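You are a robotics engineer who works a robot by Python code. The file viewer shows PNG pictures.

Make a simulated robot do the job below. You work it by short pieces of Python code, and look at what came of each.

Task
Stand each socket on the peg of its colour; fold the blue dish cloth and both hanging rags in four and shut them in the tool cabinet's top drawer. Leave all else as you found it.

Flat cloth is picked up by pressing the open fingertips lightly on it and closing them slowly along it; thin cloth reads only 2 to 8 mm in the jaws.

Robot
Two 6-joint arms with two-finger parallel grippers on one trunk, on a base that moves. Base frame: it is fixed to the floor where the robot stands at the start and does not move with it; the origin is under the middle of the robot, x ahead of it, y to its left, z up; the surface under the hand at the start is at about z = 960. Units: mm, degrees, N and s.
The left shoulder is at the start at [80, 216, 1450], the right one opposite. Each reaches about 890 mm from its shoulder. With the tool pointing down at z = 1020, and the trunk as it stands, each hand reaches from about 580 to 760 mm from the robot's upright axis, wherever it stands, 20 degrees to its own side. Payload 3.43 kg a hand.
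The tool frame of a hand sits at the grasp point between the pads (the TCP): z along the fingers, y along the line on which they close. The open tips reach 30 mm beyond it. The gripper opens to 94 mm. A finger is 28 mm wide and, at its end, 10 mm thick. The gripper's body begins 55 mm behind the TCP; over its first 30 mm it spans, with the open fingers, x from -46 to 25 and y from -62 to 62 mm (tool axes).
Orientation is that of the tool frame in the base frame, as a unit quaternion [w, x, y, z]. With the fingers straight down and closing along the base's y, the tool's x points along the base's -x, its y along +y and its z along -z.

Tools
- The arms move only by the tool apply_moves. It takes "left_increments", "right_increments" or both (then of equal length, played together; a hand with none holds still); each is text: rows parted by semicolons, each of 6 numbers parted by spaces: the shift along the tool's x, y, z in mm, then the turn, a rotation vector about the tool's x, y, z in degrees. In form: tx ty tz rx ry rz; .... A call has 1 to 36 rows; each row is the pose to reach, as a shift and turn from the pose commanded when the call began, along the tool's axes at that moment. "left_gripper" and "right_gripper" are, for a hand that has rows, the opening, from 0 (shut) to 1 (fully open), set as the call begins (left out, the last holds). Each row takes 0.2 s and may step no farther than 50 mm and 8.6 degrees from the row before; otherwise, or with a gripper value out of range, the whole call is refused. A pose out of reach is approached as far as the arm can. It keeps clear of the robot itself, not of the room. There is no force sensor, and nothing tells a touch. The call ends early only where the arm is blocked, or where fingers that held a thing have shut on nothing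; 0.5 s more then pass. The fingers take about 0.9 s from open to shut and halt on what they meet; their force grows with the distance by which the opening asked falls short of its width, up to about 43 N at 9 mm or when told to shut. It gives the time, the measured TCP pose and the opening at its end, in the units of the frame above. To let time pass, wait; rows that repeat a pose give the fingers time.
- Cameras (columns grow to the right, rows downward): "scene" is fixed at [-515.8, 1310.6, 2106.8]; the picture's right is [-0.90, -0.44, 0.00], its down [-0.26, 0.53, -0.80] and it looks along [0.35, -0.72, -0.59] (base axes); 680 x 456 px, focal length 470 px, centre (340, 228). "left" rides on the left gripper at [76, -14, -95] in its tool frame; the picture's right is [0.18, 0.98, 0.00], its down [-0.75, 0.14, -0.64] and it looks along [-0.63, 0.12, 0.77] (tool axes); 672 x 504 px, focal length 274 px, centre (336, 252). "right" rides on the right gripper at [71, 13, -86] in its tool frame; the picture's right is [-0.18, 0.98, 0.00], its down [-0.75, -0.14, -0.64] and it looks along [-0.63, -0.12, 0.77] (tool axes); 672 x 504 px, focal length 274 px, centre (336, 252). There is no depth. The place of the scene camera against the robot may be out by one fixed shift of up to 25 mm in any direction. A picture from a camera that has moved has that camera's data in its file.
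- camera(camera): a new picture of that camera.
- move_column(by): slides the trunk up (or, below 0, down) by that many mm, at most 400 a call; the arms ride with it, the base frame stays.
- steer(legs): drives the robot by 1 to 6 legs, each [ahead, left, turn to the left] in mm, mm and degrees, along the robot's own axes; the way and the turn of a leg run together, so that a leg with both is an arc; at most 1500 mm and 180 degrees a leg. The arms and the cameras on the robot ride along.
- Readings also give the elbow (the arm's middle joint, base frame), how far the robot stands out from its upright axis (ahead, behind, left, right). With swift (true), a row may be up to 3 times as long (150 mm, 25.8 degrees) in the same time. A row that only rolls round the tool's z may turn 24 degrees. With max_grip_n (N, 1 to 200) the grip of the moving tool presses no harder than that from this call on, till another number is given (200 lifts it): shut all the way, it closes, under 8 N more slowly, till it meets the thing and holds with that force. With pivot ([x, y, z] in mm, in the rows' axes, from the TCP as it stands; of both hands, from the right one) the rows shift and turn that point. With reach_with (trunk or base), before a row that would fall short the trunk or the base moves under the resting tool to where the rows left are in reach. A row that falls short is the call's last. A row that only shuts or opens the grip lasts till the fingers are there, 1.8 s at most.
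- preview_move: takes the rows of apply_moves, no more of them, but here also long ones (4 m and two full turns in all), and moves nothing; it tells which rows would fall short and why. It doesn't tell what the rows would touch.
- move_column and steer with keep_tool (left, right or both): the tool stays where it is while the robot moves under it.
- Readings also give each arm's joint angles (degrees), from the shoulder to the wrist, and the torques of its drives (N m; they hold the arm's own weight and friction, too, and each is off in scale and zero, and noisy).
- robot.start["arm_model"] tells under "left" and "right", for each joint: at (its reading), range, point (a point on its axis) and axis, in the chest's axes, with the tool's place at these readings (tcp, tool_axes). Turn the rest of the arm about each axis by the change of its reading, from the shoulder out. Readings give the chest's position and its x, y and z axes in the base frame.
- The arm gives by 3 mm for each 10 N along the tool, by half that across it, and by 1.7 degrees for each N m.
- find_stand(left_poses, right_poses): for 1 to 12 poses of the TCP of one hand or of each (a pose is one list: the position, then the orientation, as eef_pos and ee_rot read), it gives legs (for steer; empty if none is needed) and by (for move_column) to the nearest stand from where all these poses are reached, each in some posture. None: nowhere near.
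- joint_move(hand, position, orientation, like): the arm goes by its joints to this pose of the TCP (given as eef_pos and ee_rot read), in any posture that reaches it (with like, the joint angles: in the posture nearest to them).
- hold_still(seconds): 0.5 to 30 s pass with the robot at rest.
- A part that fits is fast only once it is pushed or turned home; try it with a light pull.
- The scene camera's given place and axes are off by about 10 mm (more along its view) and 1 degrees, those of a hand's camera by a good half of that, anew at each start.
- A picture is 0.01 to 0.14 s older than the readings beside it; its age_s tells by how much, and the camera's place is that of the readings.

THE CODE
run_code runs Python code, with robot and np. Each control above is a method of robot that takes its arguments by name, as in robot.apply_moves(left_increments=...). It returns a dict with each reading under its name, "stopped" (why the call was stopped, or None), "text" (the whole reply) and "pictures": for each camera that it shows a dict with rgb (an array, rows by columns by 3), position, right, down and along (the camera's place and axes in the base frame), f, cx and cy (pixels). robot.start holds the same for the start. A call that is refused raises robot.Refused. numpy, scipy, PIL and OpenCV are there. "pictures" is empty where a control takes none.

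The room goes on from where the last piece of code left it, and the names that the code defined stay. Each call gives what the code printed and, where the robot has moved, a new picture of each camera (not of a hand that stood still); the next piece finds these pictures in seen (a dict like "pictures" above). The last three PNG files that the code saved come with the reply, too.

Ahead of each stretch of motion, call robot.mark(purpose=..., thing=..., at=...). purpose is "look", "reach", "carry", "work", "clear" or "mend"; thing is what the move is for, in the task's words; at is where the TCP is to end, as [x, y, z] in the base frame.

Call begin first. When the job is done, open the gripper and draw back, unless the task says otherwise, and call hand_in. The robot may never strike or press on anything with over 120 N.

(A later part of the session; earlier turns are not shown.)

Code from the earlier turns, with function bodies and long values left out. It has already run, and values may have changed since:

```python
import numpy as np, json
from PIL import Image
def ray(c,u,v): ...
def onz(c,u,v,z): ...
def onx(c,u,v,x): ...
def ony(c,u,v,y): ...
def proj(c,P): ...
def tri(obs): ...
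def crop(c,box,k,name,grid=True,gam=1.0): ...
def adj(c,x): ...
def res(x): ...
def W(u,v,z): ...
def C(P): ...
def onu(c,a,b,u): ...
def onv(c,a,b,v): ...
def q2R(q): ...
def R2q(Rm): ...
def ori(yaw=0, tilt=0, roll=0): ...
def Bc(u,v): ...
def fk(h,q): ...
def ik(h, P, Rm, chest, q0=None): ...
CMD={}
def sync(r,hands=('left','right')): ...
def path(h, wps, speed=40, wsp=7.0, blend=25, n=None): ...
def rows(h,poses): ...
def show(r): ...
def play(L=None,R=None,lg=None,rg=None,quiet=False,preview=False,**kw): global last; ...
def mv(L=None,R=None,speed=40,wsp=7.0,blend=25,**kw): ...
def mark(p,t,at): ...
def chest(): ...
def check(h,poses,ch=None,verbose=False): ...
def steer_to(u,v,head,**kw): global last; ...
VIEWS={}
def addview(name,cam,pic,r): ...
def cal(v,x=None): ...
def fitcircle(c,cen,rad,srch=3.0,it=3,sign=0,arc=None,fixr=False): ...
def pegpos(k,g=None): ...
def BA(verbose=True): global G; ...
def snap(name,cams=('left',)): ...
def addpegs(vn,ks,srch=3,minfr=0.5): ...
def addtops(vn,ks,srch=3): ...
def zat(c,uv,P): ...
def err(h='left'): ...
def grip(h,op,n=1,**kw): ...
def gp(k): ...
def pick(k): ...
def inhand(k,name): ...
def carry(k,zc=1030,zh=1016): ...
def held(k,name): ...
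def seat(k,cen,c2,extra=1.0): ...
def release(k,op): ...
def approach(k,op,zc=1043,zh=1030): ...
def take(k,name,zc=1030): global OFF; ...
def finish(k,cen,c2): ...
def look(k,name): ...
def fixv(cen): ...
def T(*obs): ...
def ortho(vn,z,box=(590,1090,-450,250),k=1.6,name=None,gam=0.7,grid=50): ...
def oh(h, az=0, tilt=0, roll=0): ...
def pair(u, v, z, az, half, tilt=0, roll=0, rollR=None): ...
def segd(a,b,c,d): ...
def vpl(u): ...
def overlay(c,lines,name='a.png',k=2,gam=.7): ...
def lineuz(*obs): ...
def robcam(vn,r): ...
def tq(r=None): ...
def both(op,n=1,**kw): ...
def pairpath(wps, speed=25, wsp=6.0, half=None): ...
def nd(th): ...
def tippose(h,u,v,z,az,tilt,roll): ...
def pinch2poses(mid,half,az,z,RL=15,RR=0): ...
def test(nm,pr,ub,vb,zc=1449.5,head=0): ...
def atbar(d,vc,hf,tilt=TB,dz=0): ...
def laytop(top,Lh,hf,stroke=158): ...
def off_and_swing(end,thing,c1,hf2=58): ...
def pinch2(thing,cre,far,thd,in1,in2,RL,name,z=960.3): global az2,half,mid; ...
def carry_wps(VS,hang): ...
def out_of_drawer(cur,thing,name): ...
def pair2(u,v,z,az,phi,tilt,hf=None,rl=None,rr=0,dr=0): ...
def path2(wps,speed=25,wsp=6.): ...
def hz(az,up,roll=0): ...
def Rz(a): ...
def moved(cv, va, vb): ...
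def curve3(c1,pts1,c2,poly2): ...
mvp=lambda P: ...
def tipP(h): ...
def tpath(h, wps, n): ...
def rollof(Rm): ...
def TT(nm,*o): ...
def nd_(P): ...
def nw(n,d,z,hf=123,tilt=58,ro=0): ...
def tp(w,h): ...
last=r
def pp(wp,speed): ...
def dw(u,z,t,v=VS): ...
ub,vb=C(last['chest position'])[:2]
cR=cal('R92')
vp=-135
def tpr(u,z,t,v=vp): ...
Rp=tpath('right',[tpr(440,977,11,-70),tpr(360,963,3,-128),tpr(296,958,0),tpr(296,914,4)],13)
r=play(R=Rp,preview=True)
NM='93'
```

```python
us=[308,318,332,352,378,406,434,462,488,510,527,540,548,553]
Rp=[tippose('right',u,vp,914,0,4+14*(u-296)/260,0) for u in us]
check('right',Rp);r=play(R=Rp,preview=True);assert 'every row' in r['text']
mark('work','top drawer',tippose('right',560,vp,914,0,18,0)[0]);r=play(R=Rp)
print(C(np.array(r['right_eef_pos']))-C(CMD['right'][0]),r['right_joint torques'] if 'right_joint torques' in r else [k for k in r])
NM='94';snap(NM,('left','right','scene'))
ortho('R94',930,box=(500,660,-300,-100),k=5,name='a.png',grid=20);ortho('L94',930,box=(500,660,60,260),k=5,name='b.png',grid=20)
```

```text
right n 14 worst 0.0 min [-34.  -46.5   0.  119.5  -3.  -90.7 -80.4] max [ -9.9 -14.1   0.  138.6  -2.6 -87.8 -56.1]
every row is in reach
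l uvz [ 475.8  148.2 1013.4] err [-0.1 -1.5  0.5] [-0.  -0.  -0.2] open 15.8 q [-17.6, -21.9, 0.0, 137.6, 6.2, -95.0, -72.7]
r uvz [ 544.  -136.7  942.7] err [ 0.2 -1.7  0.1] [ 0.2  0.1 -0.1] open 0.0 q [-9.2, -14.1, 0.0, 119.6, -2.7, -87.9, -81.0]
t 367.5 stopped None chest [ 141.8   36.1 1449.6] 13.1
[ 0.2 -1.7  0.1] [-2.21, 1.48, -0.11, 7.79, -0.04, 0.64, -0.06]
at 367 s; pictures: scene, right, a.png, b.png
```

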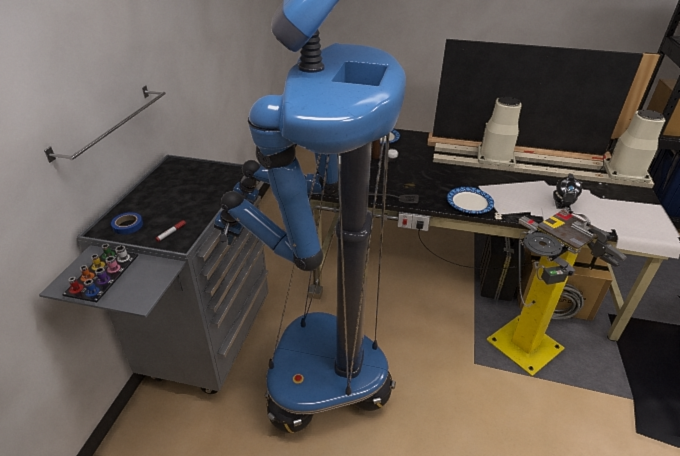

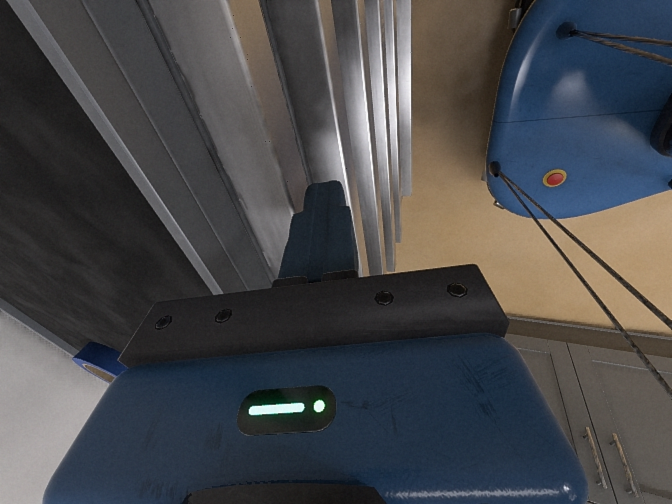

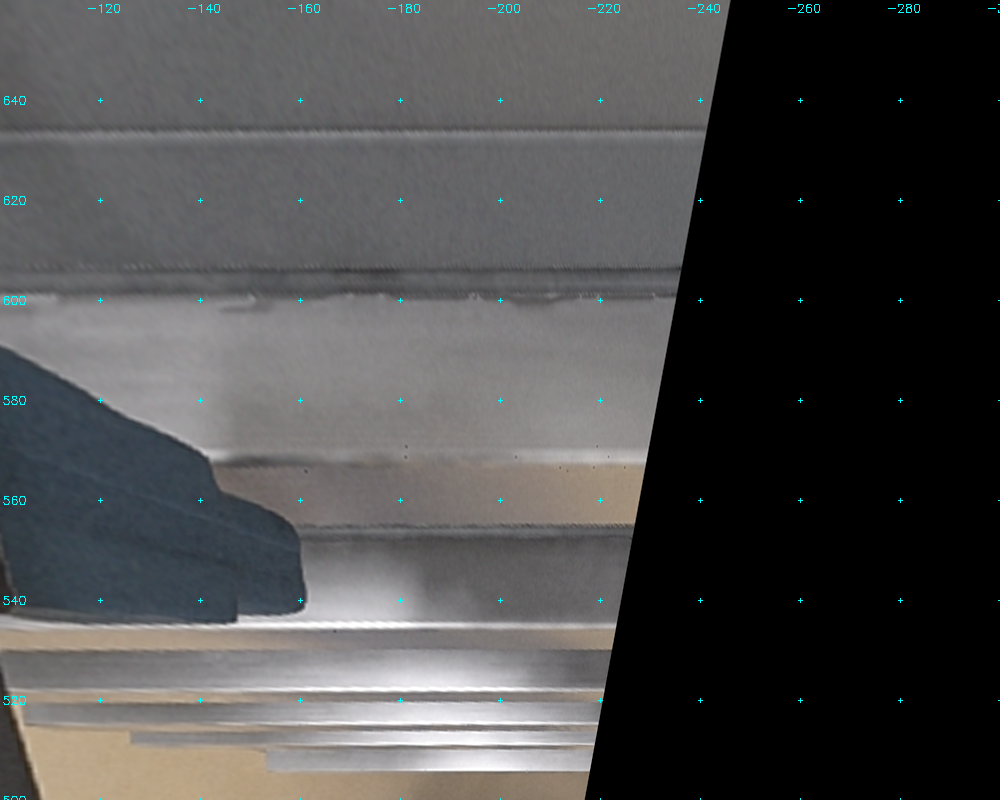

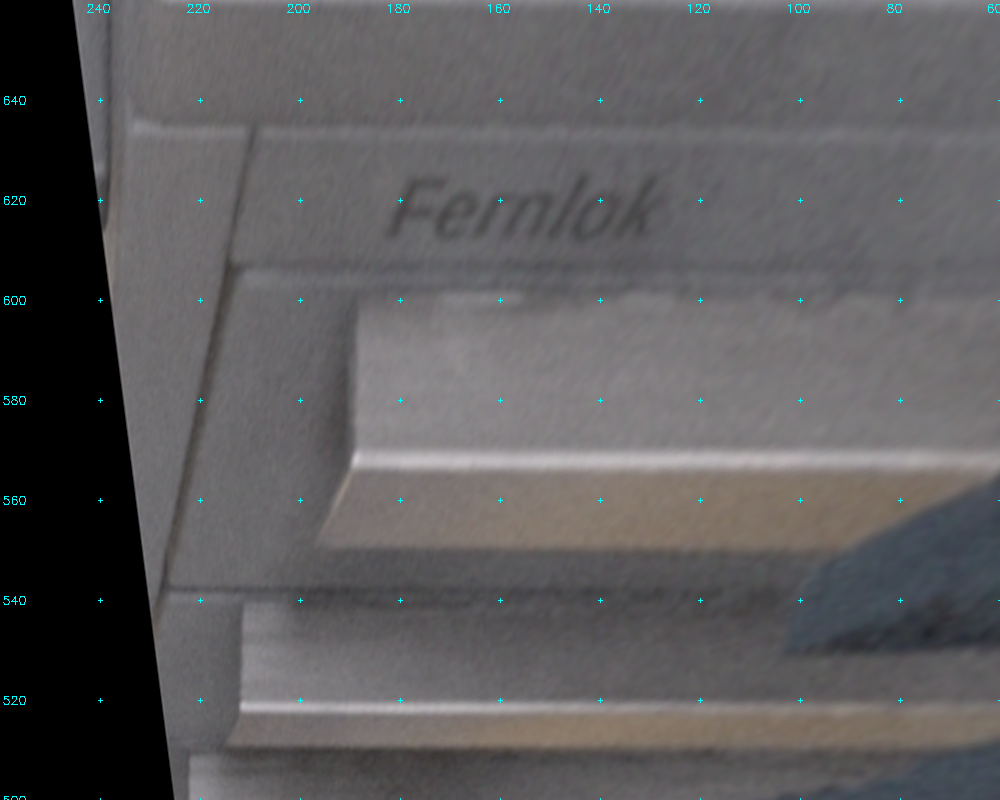

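```python
Rp=[tippose('right',u,vp,914,0,18,0) for u in (557,560,562)]
r=play(R=Rp);print(C(np.array(r['right_eef_pos']))-C(CMD['right'][0]),r['right_joint torques'])
NM='95';snap(NM,('left','right'))
ortho('L95',930,box=(500,660,60,260),k=5,name='b.png',grid=20)
```

```text
l uvz [ 474.9  147.9 1013.7] err [-1.  -1.9  0.8] [ 0.  -0.1 -0.2] open 15.8 q [-17.6, -21.9, 0.0, 137.6, 6.2, -95.0, -72.7]
r uvz [ 550.2 -136.8  942.1] err [-2.5 -1.8 -0.4] [ 0.1  0.6 -0.1] open 0.0 q [-9.0, -12.9, 0.0, 118.4, -2.6, -88.3, -81.2]
t 368.3 stopped None chest [ 140.5   35.9 1449.6] 13.1
[-2.5 -1.8 -0.4] [-2.23, 5.71, -0.01, 9.02, -0.12, 2.13, 0.01]
at 368 s; pictures: scene, right, b.png
```

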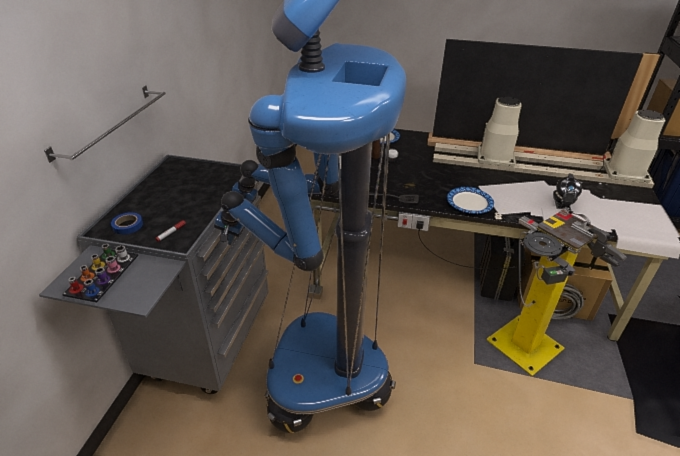

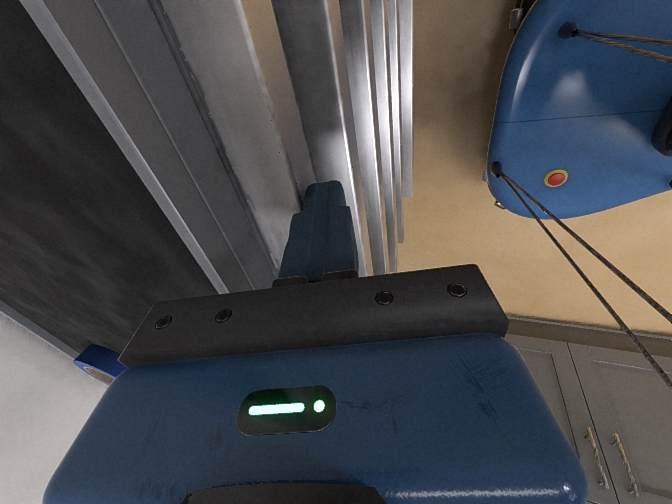

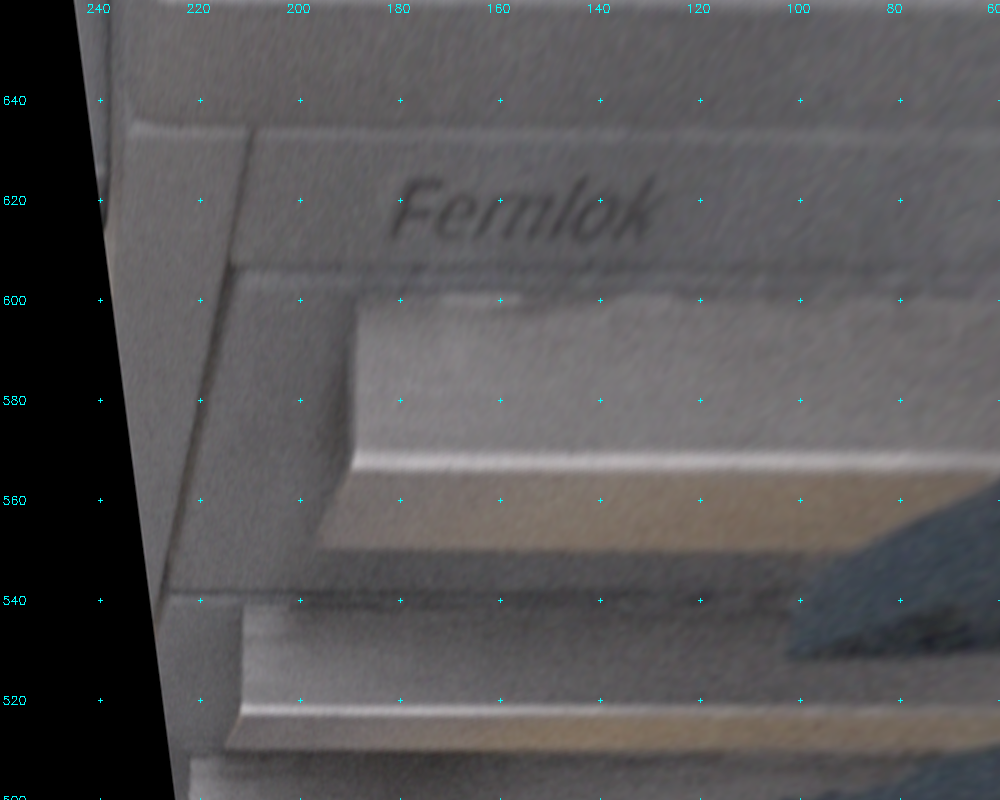

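```python
Rp=tpath('right',[tpr(520,925,18),tpr(450,970,16,-165)],5)
Lp=tpath('left',[(W(450,170,980),oh('left',0,16,6))],3)
check('right',Rp);check('left',Lp)
mark('clear','top drawer',Rp[-1][0])
play(R=Rp[:2],quiet=True)
play(Lp,Rp[2:],lg=94,rg=94)
NM='96';snap(NM,('left','right','scene'))
crop(cal('S96'),(30,130,290,410),4,'a.png',gam=0.7)
print(list(VIEWS)[:6])
s0=robot.start['pictures']['scene']['rgb'];Image.fromarray(np.concatenate([s0,VIEWS['S96']['rgb']],0)).resize((1020,1368),Image.BICUBIC).save('b.png')
crop(cal('S96'),(50,225,150,315),10,'c.png',gam=0.8)
```

```text
right n 5 worst 0.0 min [-10.1 -29.    0.  122.7  -3.1 -95.4 -85.2] max [ -5.2 -16.4   0.  140.3  -1.4 -88.6 -80.4]
left n 3 worst 0.0 min [-19.  -26.8   0.  138.6   0.6 -96.9 -72.8] max [-17.6 -23.4   0.  140.7   4.5 -95.8 -71.7]
l uvz [ 442.   171.9 1008.7] err [ 0.2 -1.3  0. ] [-0.  0.  0.] open 94.1 q [-19.6, -26.9, 0.0, 140.9, 0.4, -96.9, -71.2]
r uvz [ 442.1 -166.6  998.4] err [ 0.3 -1.6 -0.4] [-0. -0. -0.] open 94.1 q [-4.5, -29.4, 0.0, 140.5, -1.3, -95.1, -85.8]
t 370.7 stopped None chest [ 142.    36.1 1449.6] 13.1
['S0', 'L0', 'R0', 'S1', 'R1', 'L1']
at 371 s; pictures: scene, right, left, a.png, b.png, c.png
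```

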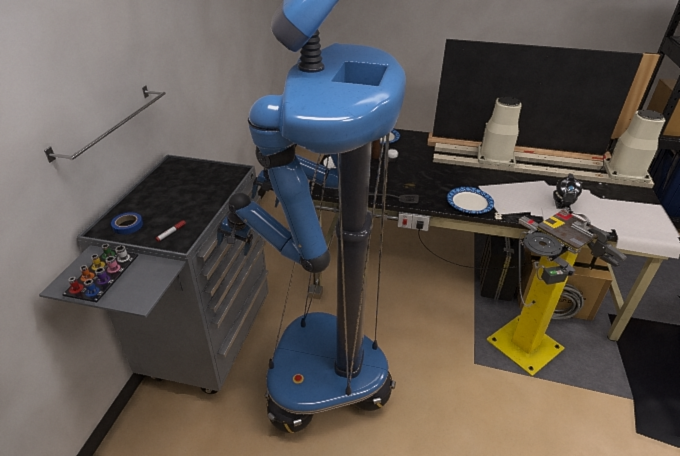

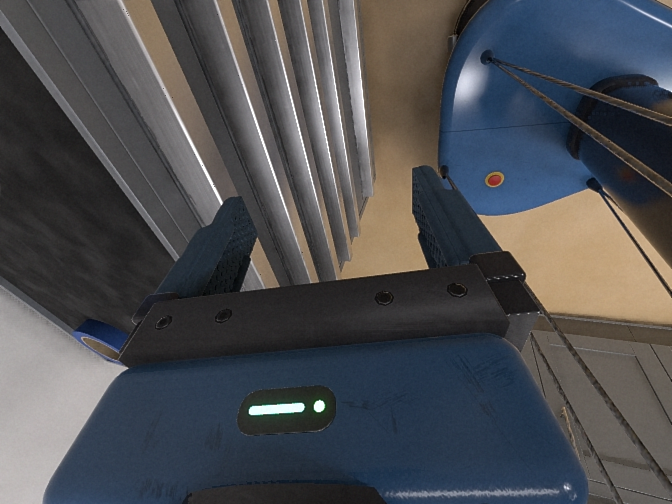

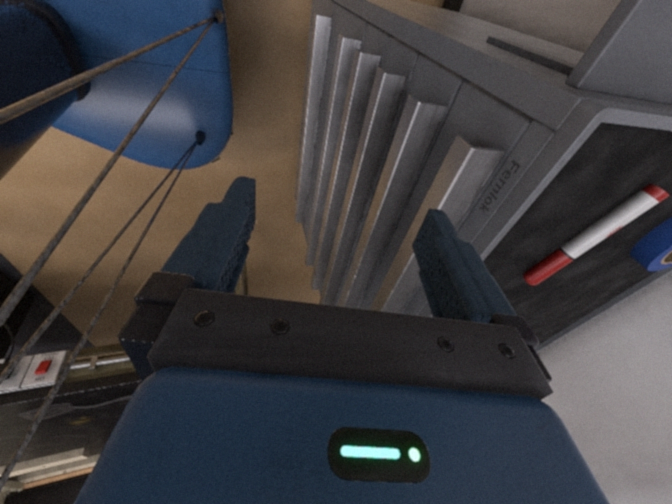

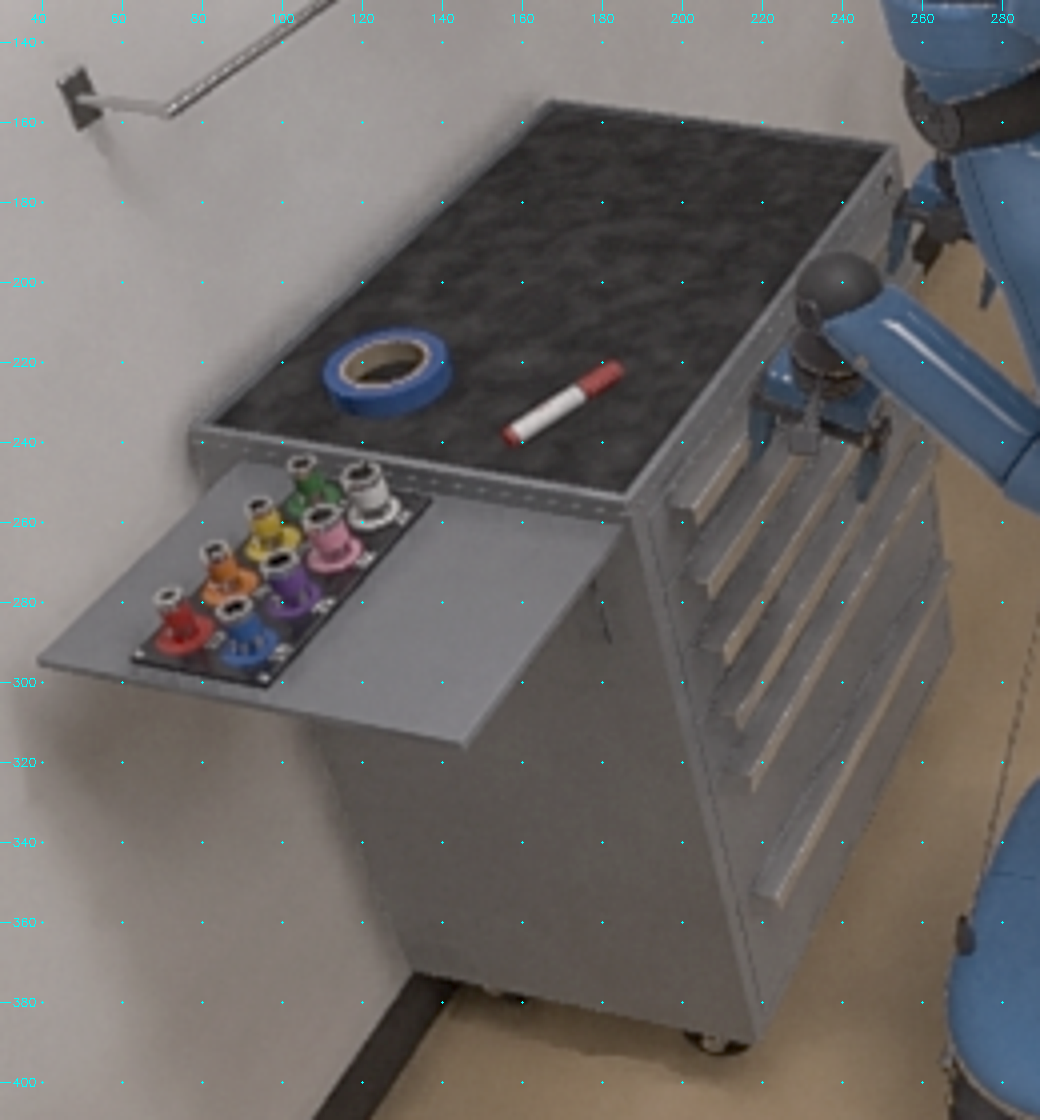

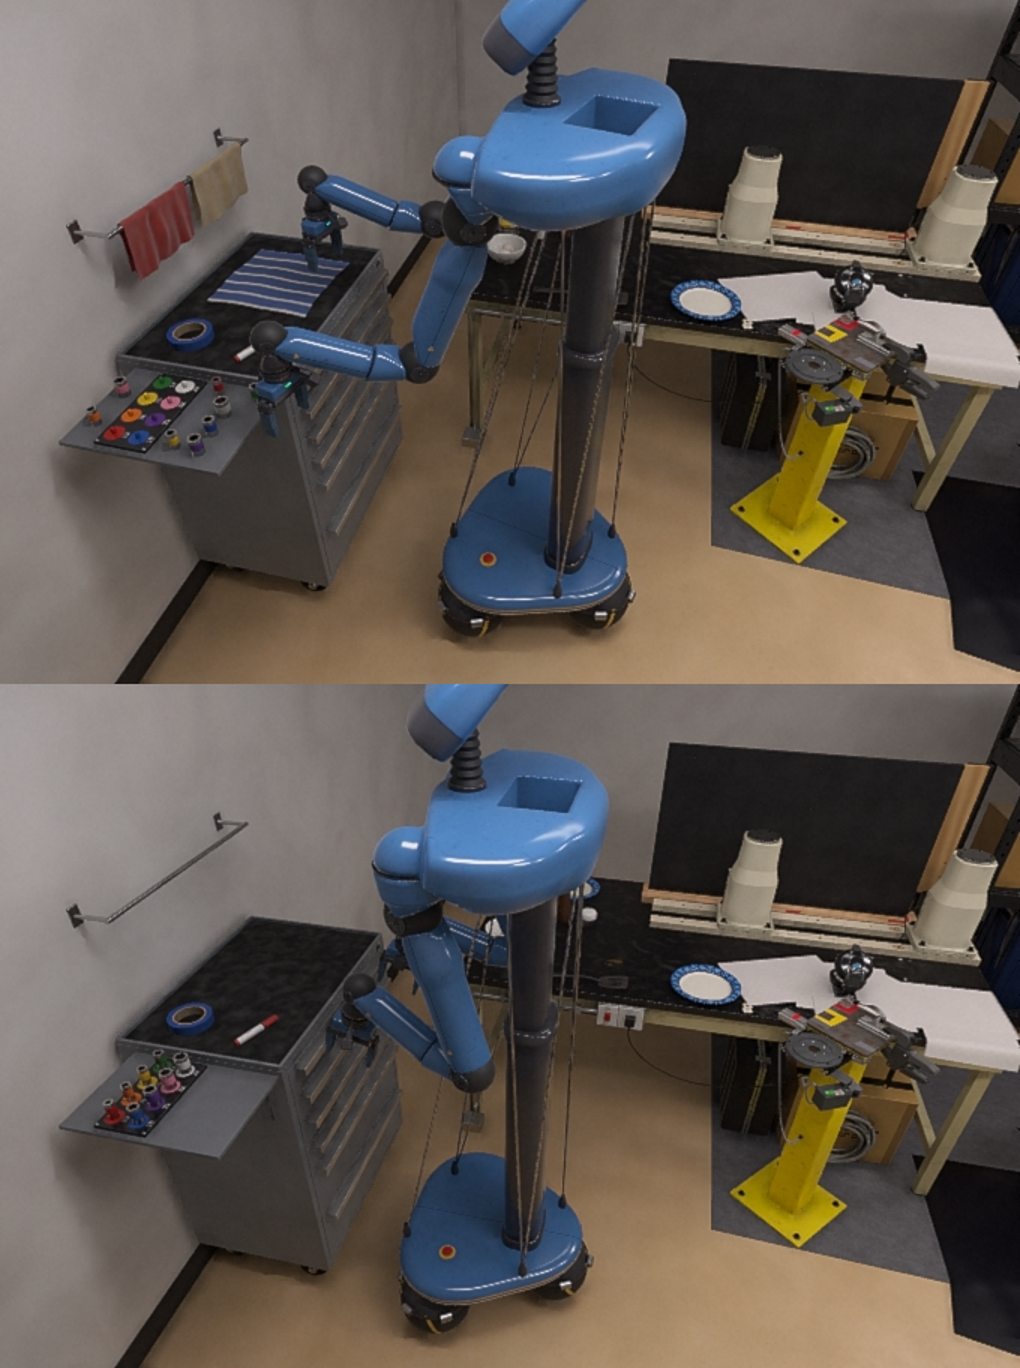

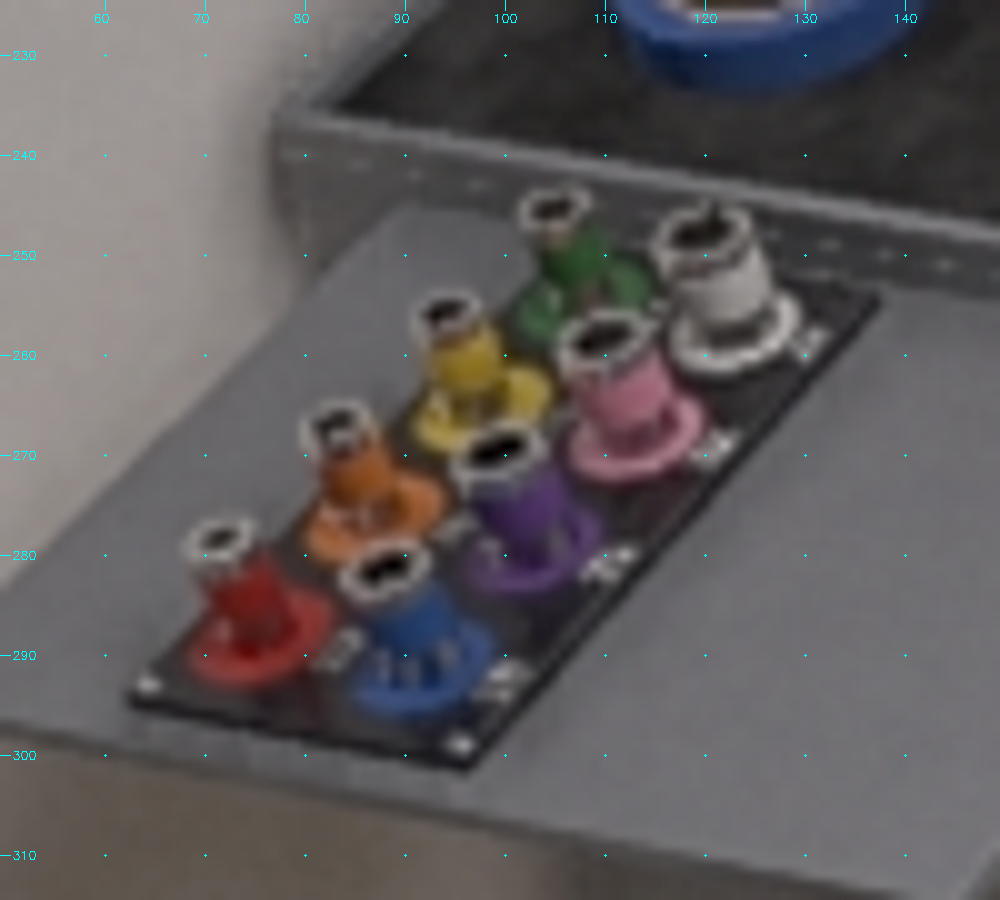

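Request:
hand_in()

```text
Handed in.
```

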